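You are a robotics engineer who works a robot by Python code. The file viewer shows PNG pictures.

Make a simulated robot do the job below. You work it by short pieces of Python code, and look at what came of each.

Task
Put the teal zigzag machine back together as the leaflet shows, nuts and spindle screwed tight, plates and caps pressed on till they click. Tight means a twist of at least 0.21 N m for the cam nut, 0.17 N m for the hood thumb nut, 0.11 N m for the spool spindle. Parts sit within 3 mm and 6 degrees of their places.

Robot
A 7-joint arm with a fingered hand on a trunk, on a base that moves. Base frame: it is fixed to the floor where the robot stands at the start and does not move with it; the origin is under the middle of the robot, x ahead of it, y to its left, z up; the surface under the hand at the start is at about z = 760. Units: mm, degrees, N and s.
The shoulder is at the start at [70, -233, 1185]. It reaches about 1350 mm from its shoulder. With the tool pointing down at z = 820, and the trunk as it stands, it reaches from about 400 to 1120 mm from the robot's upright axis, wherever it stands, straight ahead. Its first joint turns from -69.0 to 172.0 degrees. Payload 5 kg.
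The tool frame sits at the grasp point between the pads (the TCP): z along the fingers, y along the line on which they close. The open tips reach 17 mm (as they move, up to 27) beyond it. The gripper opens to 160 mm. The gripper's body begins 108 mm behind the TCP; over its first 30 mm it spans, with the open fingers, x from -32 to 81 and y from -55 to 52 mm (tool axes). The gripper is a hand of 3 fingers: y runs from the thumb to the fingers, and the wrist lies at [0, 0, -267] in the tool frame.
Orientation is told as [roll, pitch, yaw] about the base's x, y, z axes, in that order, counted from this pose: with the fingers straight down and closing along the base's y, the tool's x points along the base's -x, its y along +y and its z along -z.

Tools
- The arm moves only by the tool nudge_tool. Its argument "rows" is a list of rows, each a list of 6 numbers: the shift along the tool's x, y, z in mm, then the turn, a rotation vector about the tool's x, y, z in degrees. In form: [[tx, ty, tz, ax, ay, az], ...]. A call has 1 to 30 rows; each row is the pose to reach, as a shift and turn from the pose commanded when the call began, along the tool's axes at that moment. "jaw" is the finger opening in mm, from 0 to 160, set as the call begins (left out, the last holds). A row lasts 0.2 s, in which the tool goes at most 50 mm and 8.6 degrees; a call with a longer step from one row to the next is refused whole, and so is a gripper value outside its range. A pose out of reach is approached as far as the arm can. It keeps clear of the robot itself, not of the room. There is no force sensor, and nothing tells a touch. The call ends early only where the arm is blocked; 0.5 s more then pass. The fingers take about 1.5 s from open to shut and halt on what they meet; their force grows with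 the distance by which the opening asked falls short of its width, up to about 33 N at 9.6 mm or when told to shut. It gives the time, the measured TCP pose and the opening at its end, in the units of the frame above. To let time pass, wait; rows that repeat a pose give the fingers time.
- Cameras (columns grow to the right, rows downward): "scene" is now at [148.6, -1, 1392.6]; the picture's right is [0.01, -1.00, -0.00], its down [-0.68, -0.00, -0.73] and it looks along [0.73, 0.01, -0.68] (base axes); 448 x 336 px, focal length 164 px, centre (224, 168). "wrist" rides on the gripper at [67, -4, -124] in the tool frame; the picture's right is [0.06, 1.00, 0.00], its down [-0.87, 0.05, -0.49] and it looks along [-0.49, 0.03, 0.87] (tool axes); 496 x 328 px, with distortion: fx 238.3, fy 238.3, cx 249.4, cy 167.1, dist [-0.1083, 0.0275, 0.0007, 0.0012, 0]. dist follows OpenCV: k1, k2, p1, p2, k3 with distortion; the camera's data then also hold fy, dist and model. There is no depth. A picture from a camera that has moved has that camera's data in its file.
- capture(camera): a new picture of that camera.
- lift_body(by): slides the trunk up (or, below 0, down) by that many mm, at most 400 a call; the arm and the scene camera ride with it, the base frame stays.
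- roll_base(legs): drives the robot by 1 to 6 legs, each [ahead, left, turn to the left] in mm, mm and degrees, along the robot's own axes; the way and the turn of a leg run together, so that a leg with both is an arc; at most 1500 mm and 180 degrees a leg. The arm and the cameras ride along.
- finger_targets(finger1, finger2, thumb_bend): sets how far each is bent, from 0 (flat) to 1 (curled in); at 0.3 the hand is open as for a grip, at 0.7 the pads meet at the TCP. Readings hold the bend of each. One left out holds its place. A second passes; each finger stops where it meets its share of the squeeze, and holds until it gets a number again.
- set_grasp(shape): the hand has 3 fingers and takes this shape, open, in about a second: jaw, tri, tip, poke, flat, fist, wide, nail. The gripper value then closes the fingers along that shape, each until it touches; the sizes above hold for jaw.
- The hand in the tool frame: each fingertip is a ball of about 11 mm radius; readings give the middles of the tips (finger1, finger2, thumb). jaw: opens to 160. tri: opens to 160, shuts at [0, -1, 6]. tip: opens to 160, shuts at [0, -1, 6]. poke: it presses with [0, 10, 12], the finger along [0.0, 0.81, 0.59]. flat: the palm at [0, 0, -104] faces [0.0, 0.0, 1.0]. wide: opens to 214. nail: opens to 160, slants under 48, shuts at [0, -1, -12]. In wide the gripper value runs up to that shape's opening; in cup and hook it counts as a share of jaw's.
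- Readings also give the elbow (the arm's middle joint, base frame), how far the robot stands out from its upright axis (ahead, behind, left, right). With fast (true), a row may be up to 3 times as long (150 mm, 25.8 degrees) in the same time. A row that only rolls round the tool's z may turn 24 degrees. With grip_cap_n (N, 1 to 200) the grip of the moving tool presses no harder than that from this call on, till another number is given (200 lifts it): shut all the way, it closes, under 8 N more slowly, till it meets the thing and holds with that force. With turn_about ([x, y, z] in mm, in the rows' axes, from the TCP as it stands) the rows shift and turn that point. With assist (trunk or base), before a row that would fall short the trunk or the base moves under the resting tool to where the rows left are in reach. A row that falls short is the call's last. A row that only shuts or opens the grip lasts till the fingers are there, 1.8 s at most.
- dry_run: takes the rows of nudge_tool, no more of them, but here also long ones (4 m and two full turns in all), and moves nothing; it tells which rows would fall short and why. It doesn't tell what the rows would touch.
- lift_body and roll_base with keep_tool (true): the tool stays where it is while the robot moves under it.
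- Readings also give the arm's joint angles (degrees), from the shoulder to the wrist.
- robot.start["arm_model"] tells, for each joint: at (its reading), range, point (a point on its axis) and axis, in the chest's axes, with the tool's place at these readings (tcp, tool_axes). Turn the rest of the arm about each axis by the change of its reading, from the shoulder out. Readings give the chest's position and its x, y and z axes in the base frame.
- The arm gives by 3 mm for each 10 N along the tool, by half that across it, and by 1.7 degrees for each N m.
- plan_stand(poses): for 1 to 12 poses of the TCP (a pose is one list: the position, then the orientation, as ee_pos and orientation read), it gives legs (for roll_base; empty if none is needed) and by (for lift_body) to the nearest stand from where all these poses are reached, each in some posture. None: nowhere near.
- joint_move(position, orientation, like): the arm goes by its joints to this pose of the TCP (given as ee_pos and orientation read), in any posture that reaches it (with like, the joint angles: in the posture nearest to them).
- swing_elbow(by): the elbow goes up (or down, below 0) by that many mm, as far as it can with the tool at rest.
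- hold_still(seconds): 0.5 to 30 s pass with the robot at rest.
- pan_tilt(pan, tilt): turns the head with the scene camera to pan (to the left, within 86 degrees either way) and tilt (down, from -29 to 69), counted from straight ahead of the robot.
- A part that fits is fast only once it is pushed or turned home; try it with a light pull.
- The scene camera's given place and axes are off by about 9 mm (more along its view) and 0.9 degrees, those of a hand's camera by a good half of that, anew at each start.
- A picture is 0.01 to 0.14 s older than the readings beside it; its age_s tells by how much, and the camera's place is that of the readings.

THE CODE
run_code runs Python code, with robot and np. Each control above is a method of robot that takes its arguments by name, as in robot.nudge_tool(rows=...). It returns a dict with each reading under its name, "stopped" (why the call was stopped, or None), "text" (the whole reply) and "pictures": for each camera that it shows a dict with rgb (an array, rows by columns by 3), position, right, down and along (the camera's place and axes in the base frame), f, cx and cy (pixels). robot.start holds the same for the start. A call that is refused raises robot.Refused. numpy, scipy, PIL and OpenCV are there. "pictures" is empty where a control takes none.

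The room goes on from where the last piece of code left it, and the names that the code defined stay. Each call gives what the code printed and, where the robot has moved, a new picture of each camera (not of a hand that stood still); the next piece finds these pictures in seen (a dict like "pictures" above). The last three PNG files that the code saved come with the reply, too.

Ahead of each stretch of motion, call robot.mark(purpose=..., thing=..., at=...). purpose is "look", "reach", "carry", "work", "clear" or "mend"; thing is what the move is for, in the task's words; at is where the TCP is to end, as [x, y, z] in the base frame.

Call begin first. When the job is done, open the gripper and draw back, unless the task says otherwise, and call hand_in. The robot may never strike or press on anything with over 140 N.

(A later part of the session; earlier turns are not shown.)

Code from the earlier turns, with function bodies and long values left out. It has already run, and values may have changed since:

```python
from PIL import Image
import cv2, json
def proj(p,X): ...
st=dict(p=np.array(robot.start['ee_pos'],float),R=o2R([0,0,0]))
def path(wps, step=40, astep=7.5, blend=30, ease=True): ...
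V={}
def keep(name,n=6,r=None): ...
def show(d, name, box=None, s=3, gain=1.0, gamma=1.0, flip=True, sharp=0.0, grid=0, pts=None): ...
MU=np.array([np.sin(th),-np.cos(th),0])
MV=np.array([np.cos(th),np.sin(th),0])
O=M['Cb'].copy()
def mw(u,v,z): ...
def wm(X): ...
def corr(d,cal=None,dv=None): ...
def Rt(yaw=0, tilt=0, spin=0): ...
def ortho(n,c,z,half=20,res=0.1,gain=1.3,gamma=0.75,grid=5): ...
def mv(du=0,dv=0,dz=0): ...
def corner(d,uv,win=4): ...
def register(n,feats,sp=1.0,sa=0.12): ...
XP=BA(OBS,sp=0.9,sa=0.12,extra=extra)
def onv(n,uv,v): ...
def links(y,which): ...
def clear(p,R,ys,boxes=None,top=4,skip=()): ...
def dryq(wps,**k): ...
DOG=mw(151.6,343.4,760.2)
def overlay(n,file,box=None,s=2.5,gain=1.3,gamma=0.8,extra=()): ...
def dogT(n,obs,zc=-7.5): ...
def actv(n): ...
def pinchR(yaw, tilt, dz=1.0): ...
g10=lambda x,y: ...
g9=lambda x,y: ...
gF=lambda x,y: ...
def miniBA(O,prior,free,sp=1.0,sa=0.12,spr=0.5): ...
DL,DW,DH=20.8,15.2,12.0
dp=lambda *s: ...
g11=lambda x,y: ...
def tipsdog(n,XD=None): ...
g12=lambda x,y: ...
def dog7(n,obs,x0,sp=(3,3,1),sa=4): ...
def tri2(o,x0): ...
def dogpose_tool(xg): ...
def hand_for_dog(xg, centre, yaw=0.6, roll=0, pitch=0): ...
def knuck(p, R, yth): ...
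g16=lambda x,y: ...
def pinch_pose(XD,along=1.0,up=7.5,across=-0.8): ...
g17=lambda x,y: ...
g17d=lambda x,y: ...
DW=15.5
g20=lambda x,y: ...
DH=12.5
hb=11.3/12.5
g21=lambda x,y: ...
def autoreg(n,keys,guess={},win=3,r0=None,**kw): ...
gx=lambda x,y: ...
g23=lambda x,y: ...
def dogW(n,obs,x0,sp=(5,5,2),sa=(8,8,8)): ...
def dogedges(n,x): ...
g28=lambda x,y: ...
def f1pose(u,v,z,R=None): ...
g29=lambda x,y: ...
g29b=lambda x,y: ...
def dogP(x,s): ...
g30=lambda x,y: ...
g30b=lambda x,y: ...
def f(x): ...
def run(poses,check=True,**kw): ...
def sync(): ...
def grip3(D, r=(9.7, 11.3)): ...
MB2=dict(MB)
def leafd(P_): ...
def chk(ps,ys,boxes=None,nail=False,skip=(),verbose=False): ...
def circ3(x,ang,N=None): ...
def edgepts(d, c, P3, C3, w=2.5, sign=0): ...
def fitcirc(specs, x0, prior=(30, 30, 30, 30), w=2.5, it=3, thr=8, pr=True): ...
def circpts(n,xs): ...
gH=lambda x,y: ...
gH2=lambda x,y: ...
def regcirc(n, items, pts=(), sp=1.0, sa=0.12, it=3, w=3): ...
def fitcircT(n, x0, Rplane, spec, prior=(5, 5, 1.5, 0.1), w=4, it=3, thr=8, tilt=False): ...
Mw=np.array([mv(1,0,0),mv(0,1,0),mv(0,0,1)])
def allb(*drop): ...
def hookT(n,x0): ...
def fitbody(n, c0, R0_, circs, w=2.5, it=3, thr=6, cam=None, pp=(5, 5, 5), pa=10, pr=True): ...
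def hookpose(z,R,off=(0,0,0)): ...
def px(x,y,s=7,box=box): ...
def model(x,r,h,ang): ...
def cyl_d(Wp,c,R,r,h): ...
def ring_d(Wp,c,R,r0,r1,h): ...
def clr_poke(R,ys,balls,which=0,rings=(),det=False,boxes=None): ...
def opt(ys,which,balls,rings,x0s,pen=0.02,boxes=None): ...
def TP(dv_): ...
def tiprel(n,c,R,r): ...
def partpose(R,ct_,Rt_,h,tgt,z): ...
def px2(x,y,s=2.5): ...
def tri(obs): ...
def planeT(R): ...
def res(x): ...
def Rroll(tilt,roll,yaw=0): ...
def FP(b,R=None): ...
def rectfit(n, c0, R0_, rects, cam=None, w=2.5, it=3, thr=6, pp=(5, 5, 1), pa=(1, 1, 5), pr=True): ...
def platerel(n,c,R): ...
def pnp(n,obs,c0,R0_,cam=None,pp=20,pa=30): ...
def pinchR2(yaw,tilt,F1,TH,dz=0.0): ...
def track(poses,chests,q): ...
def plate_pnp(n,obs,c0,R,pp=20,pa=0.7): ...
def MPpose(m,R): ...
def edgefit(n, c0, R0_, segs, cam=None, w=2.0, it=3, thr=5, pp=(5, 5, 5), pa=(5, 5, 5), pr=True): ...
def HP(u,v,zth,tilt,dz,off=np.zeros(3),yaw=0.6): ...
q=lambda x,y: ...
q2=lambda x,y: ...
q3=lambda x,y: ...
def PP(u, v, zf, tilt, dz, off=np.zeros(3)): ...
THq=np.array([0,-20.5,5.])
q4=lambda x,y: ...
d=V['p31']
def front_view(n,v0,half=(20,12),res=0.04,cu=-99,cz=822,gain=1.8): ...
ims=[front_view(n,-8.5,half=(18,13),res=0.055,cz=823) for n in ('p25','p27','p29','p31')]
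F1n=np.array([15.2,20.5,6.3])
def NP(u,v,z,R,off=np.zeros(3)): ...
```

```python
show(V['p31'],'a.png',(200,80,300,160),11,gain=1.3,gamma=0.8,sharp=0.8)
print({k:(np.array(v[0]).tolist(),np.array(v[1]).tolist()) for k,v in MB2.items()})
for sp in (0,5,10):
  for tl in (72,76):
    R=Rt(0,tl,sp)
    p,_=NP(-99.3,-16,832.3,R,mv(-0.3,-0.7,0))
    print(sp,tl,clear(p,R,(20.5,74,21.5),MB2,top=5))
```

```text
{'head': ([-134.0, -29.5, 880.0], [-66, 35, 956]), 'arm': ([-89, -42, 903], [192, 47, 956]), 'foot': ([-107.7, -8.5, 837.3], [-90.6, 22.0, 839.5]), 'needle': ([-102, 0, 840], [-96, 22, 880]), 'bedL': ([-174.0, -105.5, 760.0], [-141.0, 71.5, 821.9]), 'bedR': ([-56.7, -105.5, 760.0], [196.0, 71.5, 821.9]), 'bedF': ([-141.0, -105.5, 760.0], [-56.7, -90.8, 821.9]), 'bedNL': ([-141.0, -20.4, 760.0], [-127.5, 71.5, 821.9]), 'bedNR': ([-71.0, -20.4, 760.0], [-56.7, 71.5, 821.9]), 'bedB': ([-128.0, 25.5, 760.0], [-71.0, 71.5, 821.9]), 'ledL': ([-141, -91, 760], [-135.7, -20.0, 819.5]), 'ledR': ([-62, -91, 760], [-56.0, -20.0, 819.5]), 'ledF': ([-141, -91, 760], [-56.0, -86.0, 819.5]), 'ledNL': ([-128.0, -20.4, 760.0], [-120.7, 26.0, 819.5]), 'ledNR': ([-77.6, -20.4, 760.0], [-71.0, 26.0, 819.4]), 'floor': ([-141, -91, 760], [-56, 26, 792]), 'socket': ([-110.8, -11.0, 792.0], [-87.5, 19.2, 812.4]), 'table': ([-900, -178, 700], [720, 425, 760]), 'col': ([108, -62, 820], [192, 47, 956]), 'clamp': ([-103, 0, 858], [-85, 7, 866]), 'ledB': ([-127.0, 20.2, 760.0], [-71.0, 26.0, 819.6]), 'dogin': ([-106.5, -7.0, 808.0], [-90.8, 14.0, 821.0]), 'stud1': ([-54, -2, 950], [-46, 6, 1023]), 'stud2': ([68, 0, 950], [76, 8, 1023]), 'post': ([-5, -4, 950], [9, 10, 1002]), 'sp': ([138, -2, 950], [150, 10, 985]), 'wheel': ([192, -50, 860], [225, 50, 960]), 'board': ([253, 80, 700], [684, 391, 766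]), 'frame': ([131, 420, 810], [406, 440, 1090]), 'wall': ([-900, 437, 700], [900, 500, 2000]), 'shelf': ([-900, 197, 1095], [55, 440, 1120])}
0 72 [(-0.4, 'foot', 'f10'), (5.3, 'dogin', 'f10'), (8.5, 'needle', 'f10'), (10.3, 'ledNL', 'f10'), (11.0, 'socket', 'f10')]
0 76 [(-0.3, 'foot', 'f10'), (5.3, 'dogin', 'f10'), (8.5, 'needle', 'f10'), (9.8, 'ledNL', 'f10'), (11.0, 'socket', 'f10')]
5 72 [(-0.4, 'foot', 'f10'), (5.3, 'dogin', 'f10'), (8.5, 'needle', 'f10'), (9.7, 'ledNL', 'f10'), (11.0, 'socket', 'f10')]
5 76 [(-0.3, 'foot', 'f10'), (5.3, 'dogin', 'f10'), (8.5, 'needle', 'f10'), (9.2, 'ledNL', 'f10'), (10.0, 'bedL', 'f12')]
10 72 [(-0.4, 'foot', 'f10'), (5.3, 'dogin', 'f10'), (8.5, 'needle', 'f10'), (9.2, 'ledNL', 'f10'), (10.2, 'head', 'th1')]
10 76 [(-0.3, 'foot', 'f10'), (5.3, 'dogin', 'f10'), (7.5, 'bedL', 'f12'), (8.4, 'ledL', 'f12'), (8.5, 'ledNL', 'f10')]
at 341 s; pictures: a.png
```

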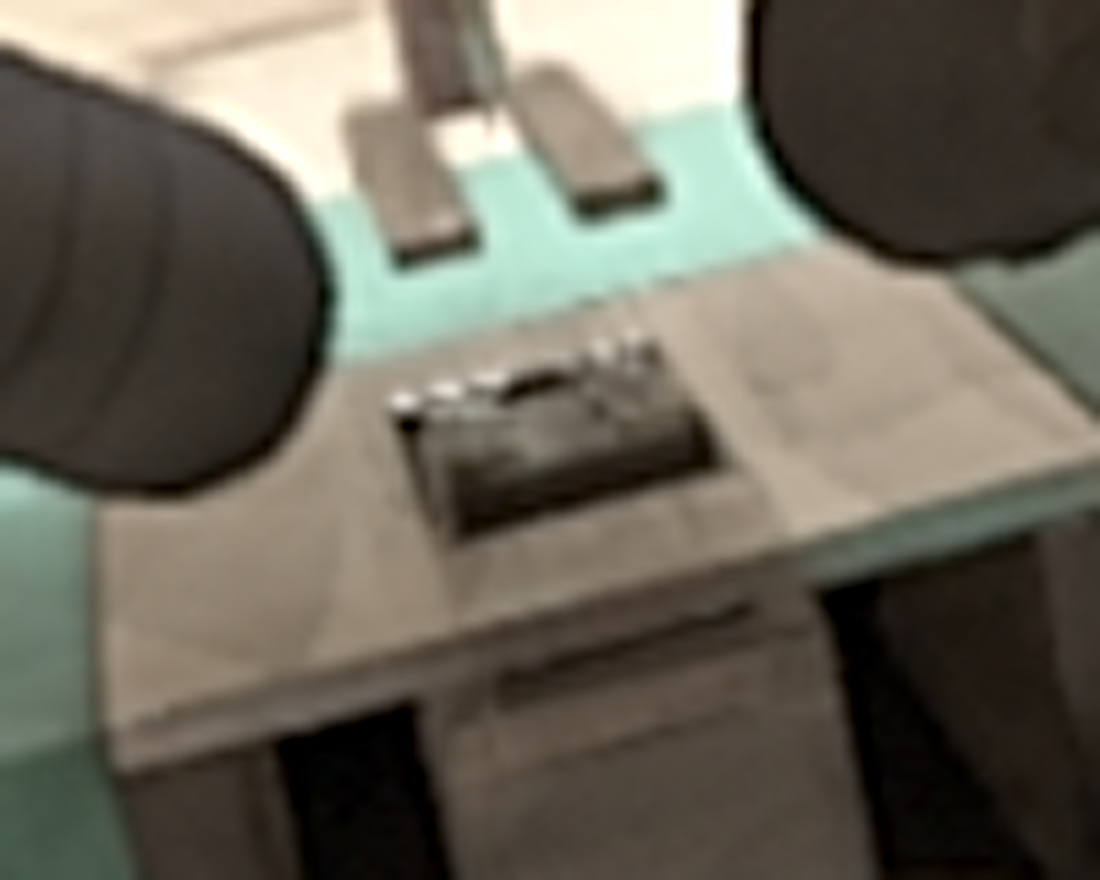

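```python
OFF=mv(-0.3,-0.7,0)
Rs=Rt(0,73,5)
wps=[NP(-113,-27,841,Rt(0,60,10),OFF),NP(-99.3,-26,838,Rs,OFF),NP(-99.3,-19,836.5,Rs,OFF)]
ps=path(wps,step=10,astep=5,blend=8)
chk(ps,(20.5,74,21.5))
print(dryq(wps,step=10,astep=5,blend=8))
print([wm(p+R@F1n).round(1).tolist() for p,R in ps])
```

```text
11 rows [(-1.5, 'head', 'th0', 6), (1.5, 'foot', 'f10', 10), (7.5, 'clamp', 'th0', 3), (8.9, 'arm', 'th1', 6), (10.2, 'needle', 'f10', 10), (10.4, 'dogin', 'f10', 10), (11.1, 'bedNL', 'f10', 0)]
ok
[[-120.4, -14.0, 841.5], [-119.5, -16.6, 841.3], [-118.4, -19.1, 841.1], [-117.2, -21.4, 841.0], [-115.9, -23.8, 840.9], [-114.5, -26.0, 840.9], [-111.8, -27.6, 840.4], [-107.8, -27.3, 839.7], [-103.2, -26.9, 838.7], [-99.7, -24.5, 837.6], [-99.6, -19.7, 836.5]]
at 341 s; pictures: scene, wrist
```

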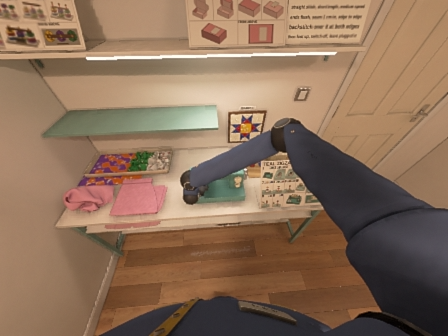

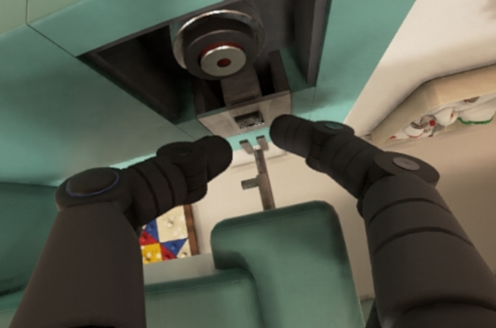

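```python
Rs=Rt(0,73,2)
wps=[NP(-117,-25,839,Rt(0,60,3),OFF),NP(-99.3,-26,837,Rs,OFF),NP(-99.3,-19.5,836,Rs,OFF)]
ps=path(wps,step=10,astep=5,blend=8)
chk(ps,(20.5,74,21.5))
print(dryq(wps,step=10,astep=5,blend=8))
print([wm(p+R@F1n).round(1).tolist() for p,R in ps])
print([wm(p+R@np.array([0,-21.5,3])).round(1).tolist() for p,R in ps])
```

```text
9 rows [(2.0, 'foot', 'f10', 8), (3.4, 'head', 'th1', 4), (8.2, 'clamp', 'th0', 2), (10.2, 'bedNL', 'f10', 2), (10.4, 'dogin', 'f10', 8), (10.6, 'ledNL', 'f10', 3), (10.8, 'needle', 'f10', 8)]
ok
[[-120.6, -14.2, 841.3], [-120.0, -17.1, 840.7], [-119.3, -19.9, 840.1], [-118.5, -22.6, 839.6], [-116.7, -25.1, 838.9], [-112.1, -26.0, 838.3], [-105.4, -26.4, 837.6], [-99.8, -25.1, 836.8], [-99.6, -20.2, 836.0]]
[[-76.1, -15.0, 846.2], [-75.9, -16.1, 848.3], [-75.8, -17.2, 850.6], [-75.9, -18.4, 852.9], [-75.3, -19.6, 855.0], [-70.8, -21.4, 855.2], [-64.1, -23.3, 854.5], [-58.4, -23.4, 853.7], [-58.2, -18.5, 852.9]]
at 341 s; pictures: scene, wrist
```

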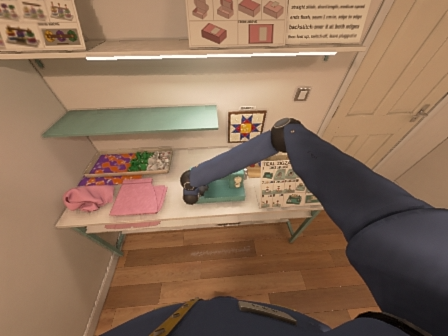

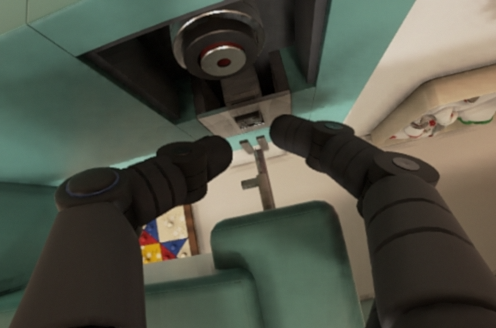

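```python
robot.mark(purpose='mend',thing='feed dog',at=list(NP(-99.3,-16,832.5,Rt(0,75,2))[0]))
Rs=Rt(0,75,2)
wps=[NP(-118,-26,838.5,Rt(0,61,2),OFF),NP(-99.3,-27,837,Rs,OFF),NP(-99.3,-23.5,836,Rs,OFF)]
ps=path(wps,step=10,astep=5,blend=8)
chk(ps,(20.5,74,21.5))
run(ps)
keep('q1')
show(V['q1'],'a.png',None,2.5,gain=1.3,gamma=0.8)
show(V['q1'],'b.png',(230,70,330,160),10,gain=1.5,gamma=0.8,sharp=0.8)
```

```text
9 rows [(4.3, 'foot', 'f10', 0), (5.7, 'head', 'th1', 4), (8.9, 'clamp', 'th0', 1), (9.7, 'bedNL', 'f10', 3), (10.3, 'ledNL', 'f10', 3), (11.8, 'bedNR', 'th0', 0), (12.3, 'needle', 'th0', 0)]
t=343.1 pos=[467.6, 379.3, 853.6] ori=[-8.0, -75.0, 22.6] w=29.9 stop=None err [0.19 0.26 0.61] [-0.09 -0.18  0.06]
at 343 s; pictures: scene, wrist, a.png, b.png
```

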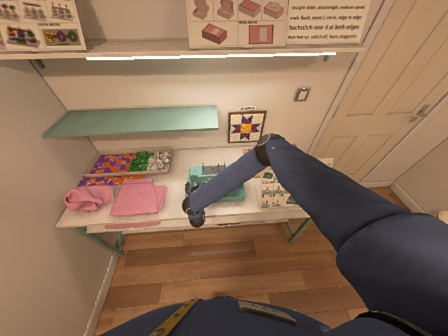

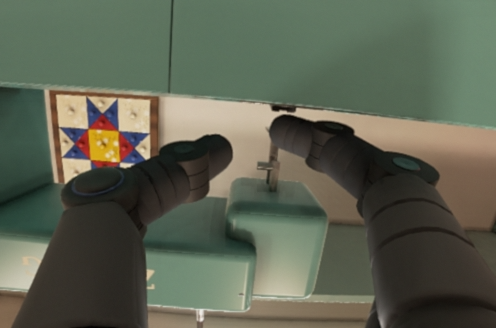

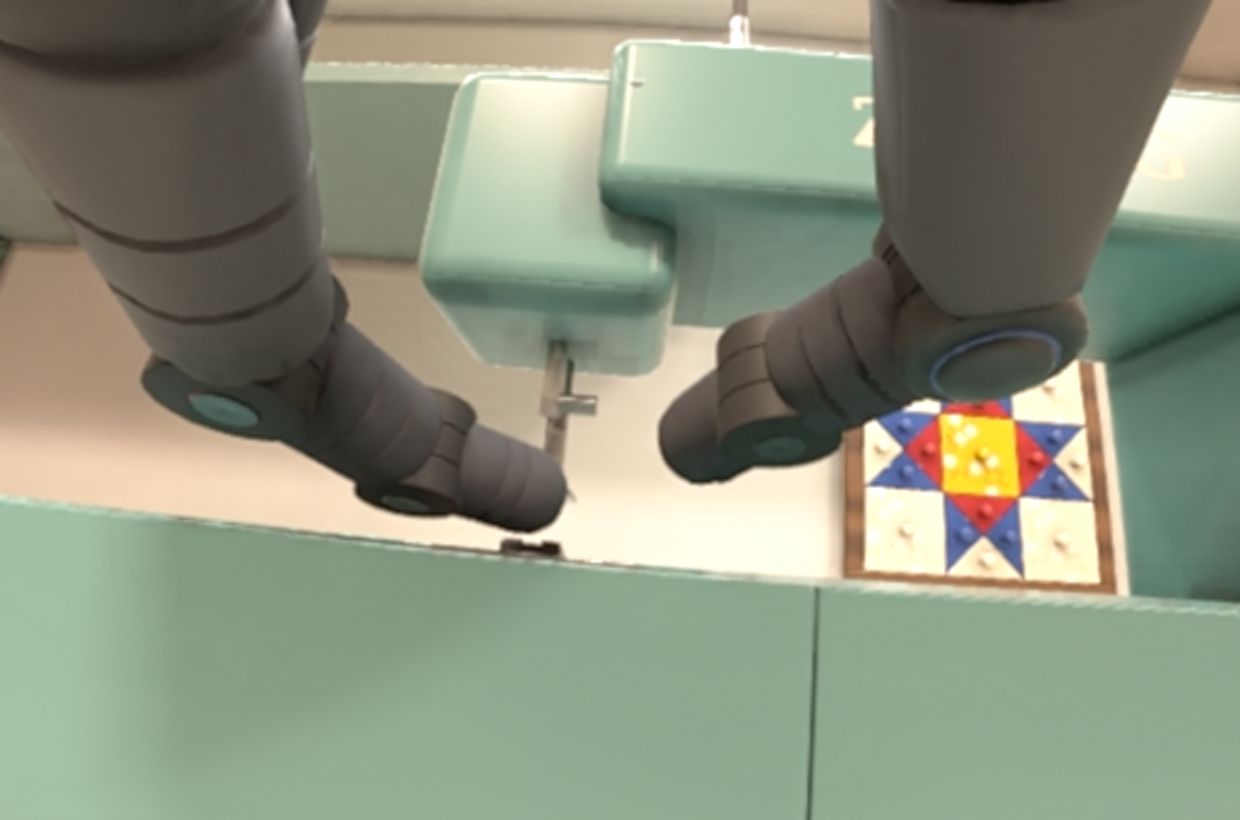

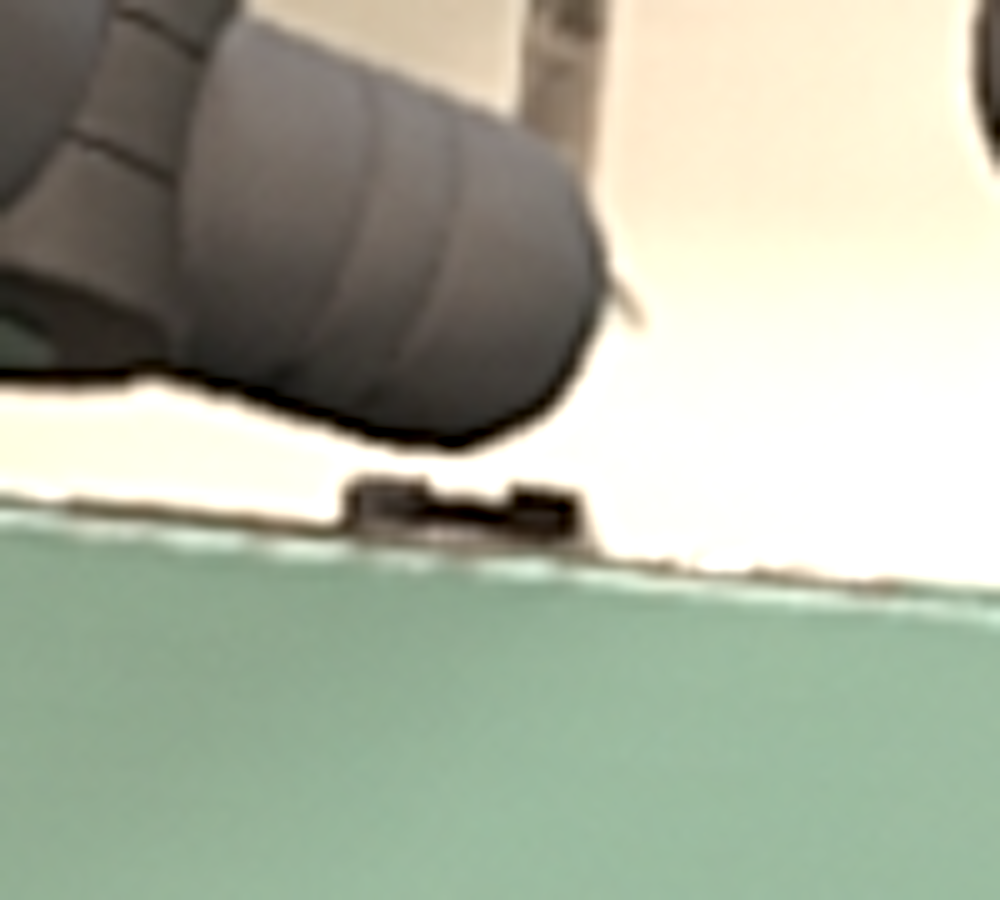

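```python
ps=[NP(-99.3,-20.5,835,Rs,OFF),NP(-99.3,-17.5,834.3,Rs,OFF),NP(-99.3,-15.8,833.6,Rs,OFF),NP(-99.3,-15.3,832.3,Rs,OFF),NP(-99.3,-15.3,831.2,Rs,OFF)]
run(ps)
keep('q2')
show(V['q2'],'b.png',(230,70,330,160),10,gain=1.5,gamma=0.8,sharp=0.8)
print(st['r']['fingertips'])
```

```text
t=344.4 pos=[474.6, 380.2, 848.3] ori=[-7.8, -75.1, 22.4] w=29.6 stop=None err [-0.76 -0.87  0.11] [-0.   -0.25  0.05]
[[15.3, 21.2, 7.6], [-15.0, 75.1, 6.2], [-0.5, -22.3, 4.3]]
at 344 s; pictures: scene, wrist, b.png
```

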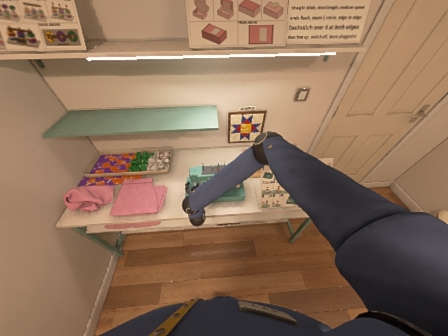

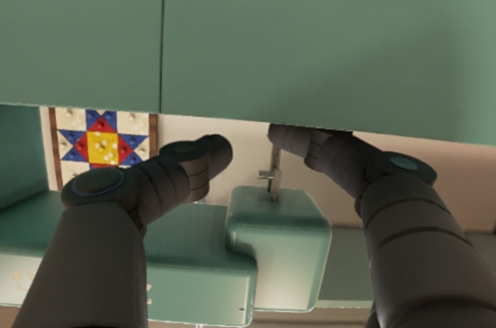

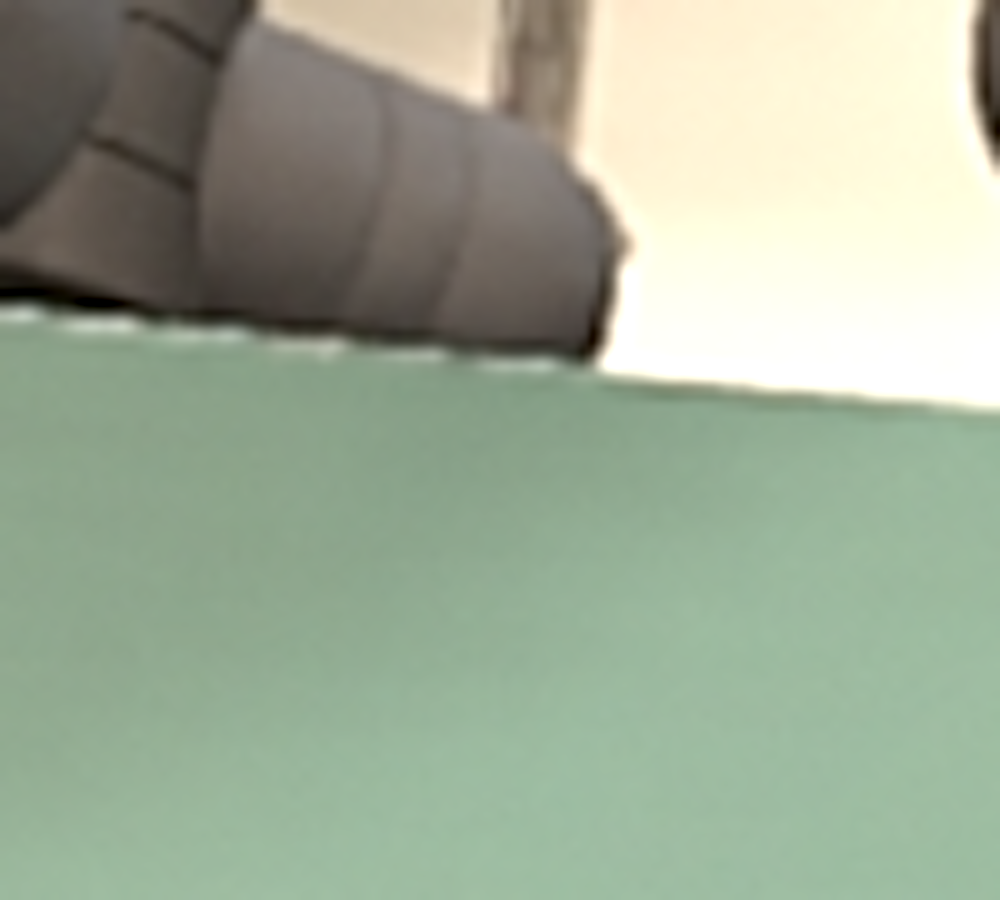

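```python
run([NP(-99.3,-14.5,829.6,Rs,OFF)]*2)
print(st['r']['fingertips'])
keep('q3')
run([NP(-99.3,-17.5,831.5,Rs,OFF),NP(-99.3,-22,834.5,Rs,OFF),NP(-99.3,-25,837,Rs,OFF)])
keep('q4')
show(V['q4'],'b.png',(230,70,330,160),10,gain=1.5,gamma=0.8,sharp=0.8)
```

```text
t=345.1 pos=[476.1, 380.4, 847.8] ori=[-7.5, -75.0, 22.2] w=29.8 stop=None err [-0.03 -0.86  1.21] [ 0.03 -0.13  0.14]
[[15.8, 21.5, 4.4], [-15.0, 75.1, 6.2], [-0.5, -22.3, 4.3]]
t=346.1 pos=[467.6, 377.9, 854.4] ori=[-8.1, -74.9, 22.5] w=29.4 stop=None err [ 1.64 -0.77  0.41] [-0.15 -0.09 -0.14]
at 346 s; pictures: scene, wrist, b.png
```

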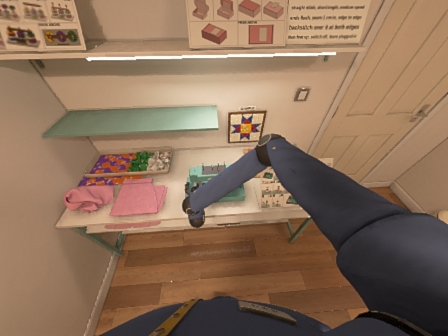

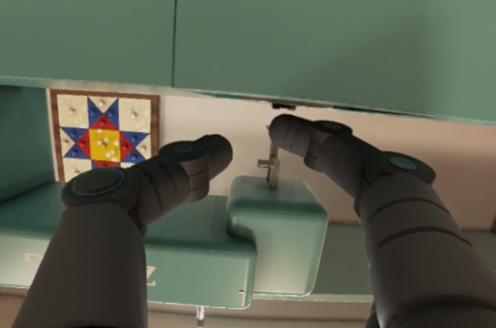

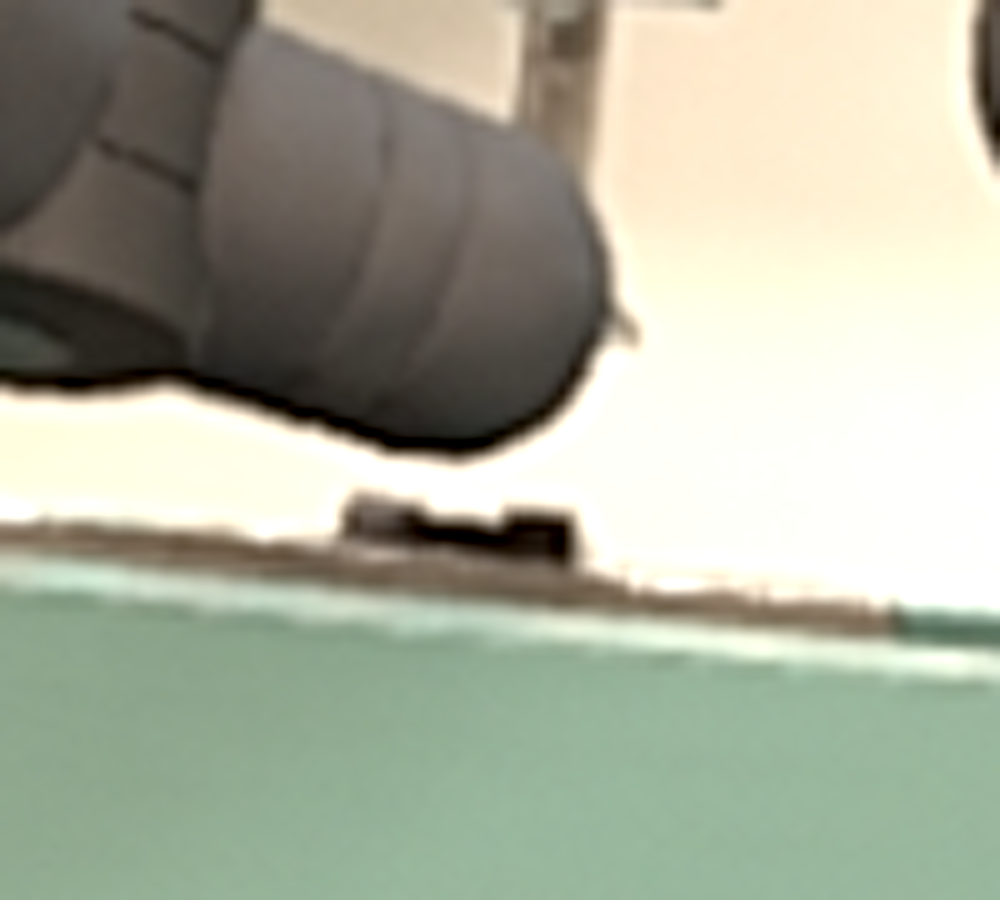

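```python
def crop(n,X,half=22,s=9,gain=1.4,gamma=0.75):
    d=V[n];uv=proj(corr(d),X)[0]
    dist=np.linalg.norm(X-corr(d)['position']);h=half*238/dist
    a=d['f32'];a=a+0.8*(a-cv2.GaussianBlur(a,(0,0),1.0))
    N=360;xs=np.linspace(uv[0]+h,uv[0]-h,N);ys=np.linspace(uv[1]+h,uv[1]-h,N);Xg,Yg=np.meshgrid(xs,ys)
    im=cv2.remap(a,Xg.astype(np.float32),Yg.astype(np.float32),cv2.INTER_CUBIC)
    im=np.ascontiguousarray((255*np.clip(im*gain/255,0,1)**gamma).astype(np.uint8))
    c=wm(corr(d)['position']);el=np.degrees(np.arcsin((c[2]-wm(X)[2])/dist))
    cv2.putText(im,'%s el%.0f'%(n,el),(3,14),0,0.5,(255,255,0),1);return im
names=[k for k in V if k[0]=='p'];print(list(V.keys()))
X=mw(-99,3,820)
ims=[crop(n,X) for n in ['p20','p21','p22','p23','p24','p25','p26','p27','p28','p29','p30','p31']]
Image.fromarray(np.vstack([np.hstack(ims[i*4:i*4+4]) for i in range(3)])).save('a.png')
```

```text
['W0', 'm0', 'LA', 'LB', 'm1', 'm2', 'm3', 'b1', 'b2', 'b3', 'b4', 'b5', 'b6', 'b7', 'b8', 'b9', 'b10', 'b11', 'b12', 'c0', 'c1', 'c2', 'c3', 'c4', 'c5', 'c6', 'd1', 'd2', 'd3', 'd4', 'd5', 'd6', 'd7', 'd8', 'd9', 'd10', 'd11', 'e1', 'e2', 'e3', 'e4', 'e5', 'e6', 'e7', 'e8', 'e9', 'e10', 'n1', 'n2', 'n3', 'n4', 'n5', 'n6', 'n7', 'n8', 'n9', 'n10', 'n11', 'n12', 'n13', 'n14', 'n15', 'n16', 'n17', 'n18', 'n19', 'n20', 'n21', 'n22', 'n23', 'n24', 'n25', 'n26', 'n27', 'n28', 'n29', 'n30', 'n31', 'n32', 'n33', 'n34', 'h1', 'h2', 'h3', 'h4', 'h5', 'h6', 'h7', 'h8', 'h9', 'h10', 'h11', 'h12', 'h13', 'h14', 'h15', 'h16', 'h17', 'c7', 'p1', 'p2', 'p3', 'p4', 'p5', 'p6', 'p7', 'p8', 'p9', 'p10', 'p11', 'p12', 'p13', 'p14', 'p15', 'p16', 'p17', 'p18', 'p19', 'p20', 'p21', 'p22', 'p23', 'p24', 'p25', 'p26', 'p27', 'p28', 'p29', 'p30', 'p31', 'q1', 'q2', 'q3', 'q4']
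at 346 s; pictures: a.png
```

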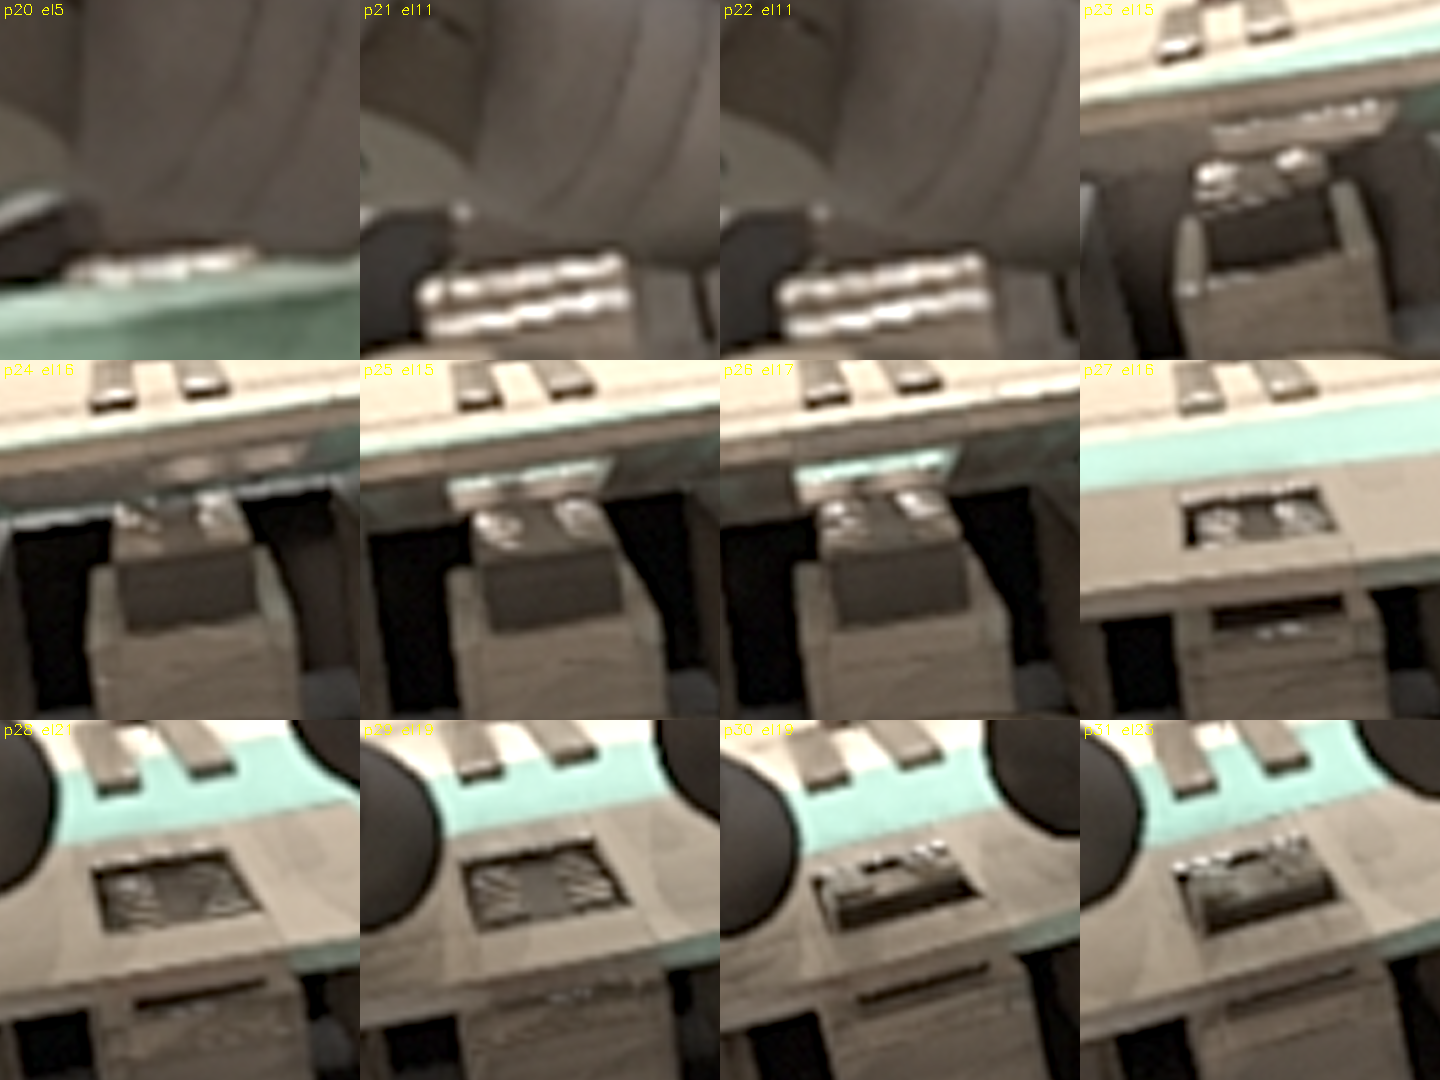

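```python
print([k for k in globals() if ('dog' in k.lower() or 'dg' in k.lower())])
X=mw(-99,3,815)
cand=[]
for n,d in V.items():
    if 'f32' not in d or 'cmd' not in d: continue
    try:c=corr(d)
    except Exception as e: continue
    uv=proj(c,X)[0];dist=np.linalg.norm(X-c['position'])
    if (X-c['position'])@c['along']>0.6*dist and dist<260 and 10<uv[0]<486 and 10<uv[1]<318:
        el=np.degrees(np.arcsin((wm(c['position'])[2]-815)/dist));cand.append((n,int(dist),int(el)))
print(cand)
```

```text
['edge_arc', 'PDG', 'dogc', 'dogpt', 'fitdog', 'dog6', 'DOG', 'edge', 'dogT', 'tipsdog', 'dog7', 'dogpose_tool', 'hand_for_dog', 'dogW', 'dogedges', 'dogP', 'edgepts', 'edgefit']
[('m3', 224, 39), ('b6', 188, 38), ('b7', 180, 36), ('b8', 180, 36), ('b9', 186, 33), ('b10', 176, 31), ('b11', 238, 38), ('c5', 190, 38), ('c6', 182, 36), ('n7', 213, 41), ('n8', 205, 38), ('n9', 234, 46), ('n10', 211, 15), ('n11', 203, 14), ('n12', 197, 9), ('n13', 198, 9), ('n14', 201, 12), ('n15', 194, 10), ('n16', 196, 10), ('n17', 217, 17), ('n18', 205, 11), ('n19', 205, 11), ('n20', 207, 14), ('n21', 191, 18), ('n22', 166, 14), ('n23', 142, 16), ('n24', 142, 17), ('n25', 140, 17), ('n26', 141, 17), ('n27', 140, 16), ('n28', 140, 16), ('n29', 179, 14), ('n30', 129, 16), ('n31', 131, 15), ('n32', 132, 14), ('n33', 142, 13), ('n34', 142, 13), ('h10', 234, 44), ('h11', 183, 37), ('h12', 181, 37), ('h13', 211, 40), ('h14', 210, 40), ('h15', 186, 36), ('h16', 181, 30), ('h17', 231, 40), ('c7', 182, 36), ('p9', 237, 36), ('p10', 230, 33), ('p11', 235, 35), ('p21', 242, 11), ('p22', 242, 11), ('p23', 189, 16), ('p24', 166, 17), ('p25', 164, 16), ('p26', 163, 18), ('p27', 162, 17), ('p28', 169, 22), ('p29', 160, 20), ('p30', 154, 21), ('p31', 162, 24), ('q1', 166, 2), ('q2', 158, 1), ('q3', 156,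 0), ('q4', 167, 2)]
at 346 s; pictures: none, as the robot has not moved
```

```python
print(DOG if np.size(DOG)<40 else np.shape(DOG)); 
X=mw(-99,3,815)
ims=[crop(n,X,half=24) for n in ['b7','b10','c6','n21','n30','n33','n34','h11','h15','h16','c7','p26']]
Image.fromarray(np.vstack([np.hstack(ims[i*4:i*4+4]) for i in range(3)])).save('a.png')
```

```text
[882.65 246.25 760.2 ]
at 346 s; pictures: a.png
```

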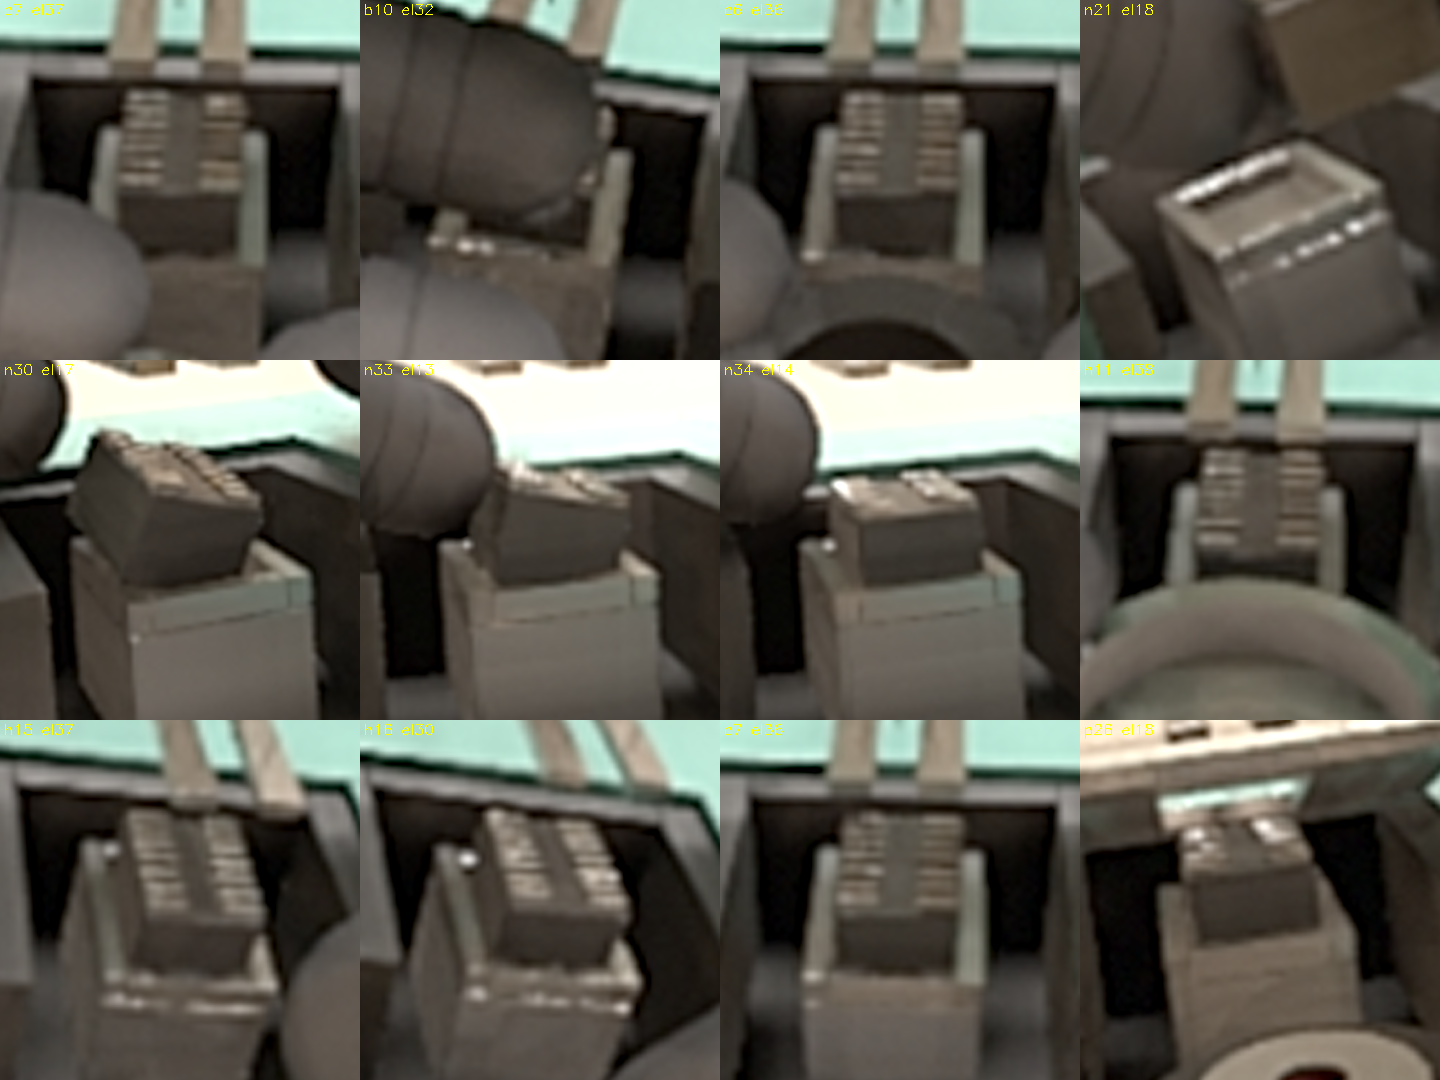

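```python
print(DL,DW,DH,hb)
for n in ['c7','h15','p28','p29','p30','p31']: print(n,V[n].get('dv'))
ims=[ortho(n,(-99,2),z,half=(17,26),res=0.1,grid=5) for n,z in (('c7',821.5),('h15',821.5),('p28',821.9),('p31',821.9))]
Image.fromarray(np.hstack(ims)).save('a.png')
ims=[ortho(n,(-99,2),z,half=(17,26),res=0.1,grid=5) for n,z in (('c7',812.4),('h15',812.4),('n34',812.4),('n21',812.4))]
Image.fromarray(np.hstack(ims)).save('b.png')
```

```text
20.8 15.5 12.5 0.904
c7 [ 0.74 -0.7   0.27 -0.01  0.05 -0.  ]
h15 [ 0.33 -1.74  0.3   0.03 -0.02 -0.16]
p28 None
p29 [ 0.21 -0.28 -1.07 -0.07 -0.61 -0.11]
p30 None
p31 [ 0.99 -0.81 -1.25  0.05 -0.04 -0.08]
at 346 s; pictures: a.png, b.png
```

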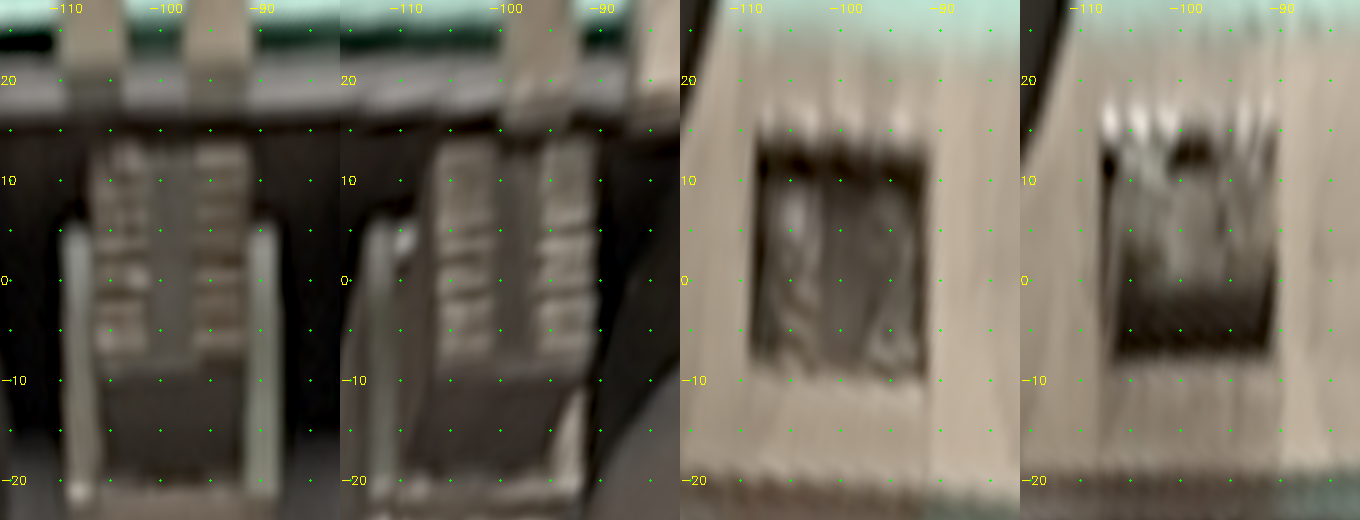

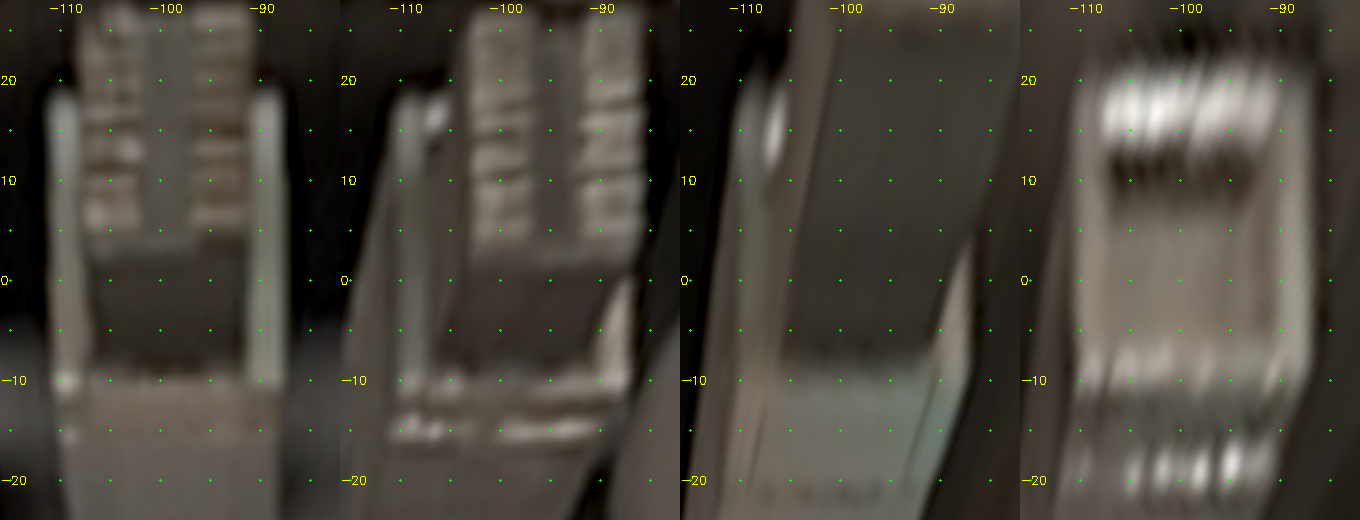

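```python
print({k:wm(v).round(1).tolist() for k,v in XP.items()})
print(links(20.5,0))
for n in ('q1','q4','q3'): V[n]['dv']=np.zeros(6)
overlay('q4','a.png',s=2.5)
overlay('q3','b.png',s=2.5)
```

```text
{'wFL': [-140.5, -91.1, 821.8], 'wFR': [-56.7, -90.7, 822.1], 'wBL': [-140.9, -20.6, 821.9], 'wBR': [-57.0, -20.0, 821.9], 'nBL': [-127.2, 25.8, 821.4], 'nBR': [-71.1, 25.5, 822.0], 'lFLb': [-121.6, -19.6, 792.3], 'lFRb': [-76.0, -18.8, 792.4], 'lFLt': [-120.4, -20.7, 819.0], 'lFRt': [-78.1, -16.3, 815.5], 'lBL': [-120.6, 19.3, 819.8], 'lBR': [-77.8, 20.8, 819.2], 'iFL': [-135.7, -87.1, 820.1], 'sFL': [-109.9, -16.0, 813.4], 'sFR': [-87.1, -13.9, 811.6], 'sBR': [-86.9, 19.4, 811.9], 'sFLb': [-109.9, -13.1, 795.5], 'sFRb': [-87.1, -13.0, 795.8], 'fL': [-107.6, -8.2, 837.2], 'fR': [-90.9, -7.6, 837.0], 'pin': [-98.7, -54.7, 799.0], 'bedFL': [-173.8, -106.0, 821.5], 'bedFR': [195.6, -103.6, 821.8], 'gFL': [-61.4, -30.6, 955.2], 'gFR': [84.1, -30.0, 955.4], 'gBL': [-62.2, 35.9, 955.5], 'gBR': [84.0, 37.2, 955.6], 'capb': [-102.4, 1.6, 956.2], 'Lb': [-50.0, 1.9, 956.5], 'Cb': [1.8, 3.1, 955.5], 'Ct': [1.7, 3.4, 1001.1], 'Rb': [72.1, 3.7, 956.1], 'bFL': [253.5, 80.2, 765.0], 'bBL': [253.1, 389.0, 765.1], 'red': [295.9, 192.6, 781.2], 'blue': [367.8, 192.7, 781.3], 'green': [435.0, 196.1, 781.3], 'gear': [507.7, 192.7, 782.8], 'hook': [283.1, 114.5, 777.6], 'lf1': [488.7, -74.4, 922.2], 'lf2': [488.4, -120.1, 848.1], 'lf3': [555.1, -118.9, 846.0], 'lf4': [421.1, -119.9, 846.6], 'hoodL': [462.3, 279.6, 821.2], 'nut1': [421.1, 136.7, 779.0], 'brass': [578.0, 143.0, 778.3], 'purple': [453.1, 353.2, 780.0], 'bFR': [684.7, 79.6, 765.0], 'peg': [645.3, 192.4, 775.1], 'hBL': [445.8, 316.8, 821.9], 'hFL': [445.4, 242.0, 819.3], 'cvF': [312.0, 226.7, 771.6], 'cvL': [272.1, 299.3, 770.2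], 'cvB': [331.1, 334.0, 766.3], 'cvR': [372.1, 259.5, 768.9], 'npBL': [494.6, 139.2, 778.1], 'npBR': [551.1, 139.9, 778.5], 'bob': [612.0, 104.0, 779.4], 'nut2': [391.7, 262.4, 778.3], 'orange': [306.5, 365.9, 776.0], 'spool': [567.3, 345.7, 821.1], 'washer': [654.0, 299.4, 768.5], 'bBR': [683.7, 390.9, 765.0], 'qBR': [404.5, 420.4, 811.9], 'qBL': [131.0, 423.1, 809.2], 'hdlFL': [501.3, 272.3, 831.3], 'hoodL2': [433.6, 277.5, 822.2], 'hBL2': [417.0, 314.2, 821.5], 'hBR2': [571.2, 315.4, 821.3], 'tBL': [-110.4, 18.9, 812.4], 'tFL': [-110.4, -12.0, 813.3], 'tFR': [-87.5, -10.6, 812.6], 'seamR': [-56.5, -105.5, 821.8], 'seamL': [-142.1, -105.7, 821.9], 'tBR': [-87.4, 18.4, 812.8], 'nFL': [-127.2, -20.4, 821.9], 'nFR': [-70.9, -19.9, 821.9]}
[[  15.     20.5     5.73]
 [  15.     39.68  -12.67]
 [  15.     54.2   -51.2 ]
 [  15.     34.   -110.  ]]
at 346 s; pictures: a.png, b.png
```

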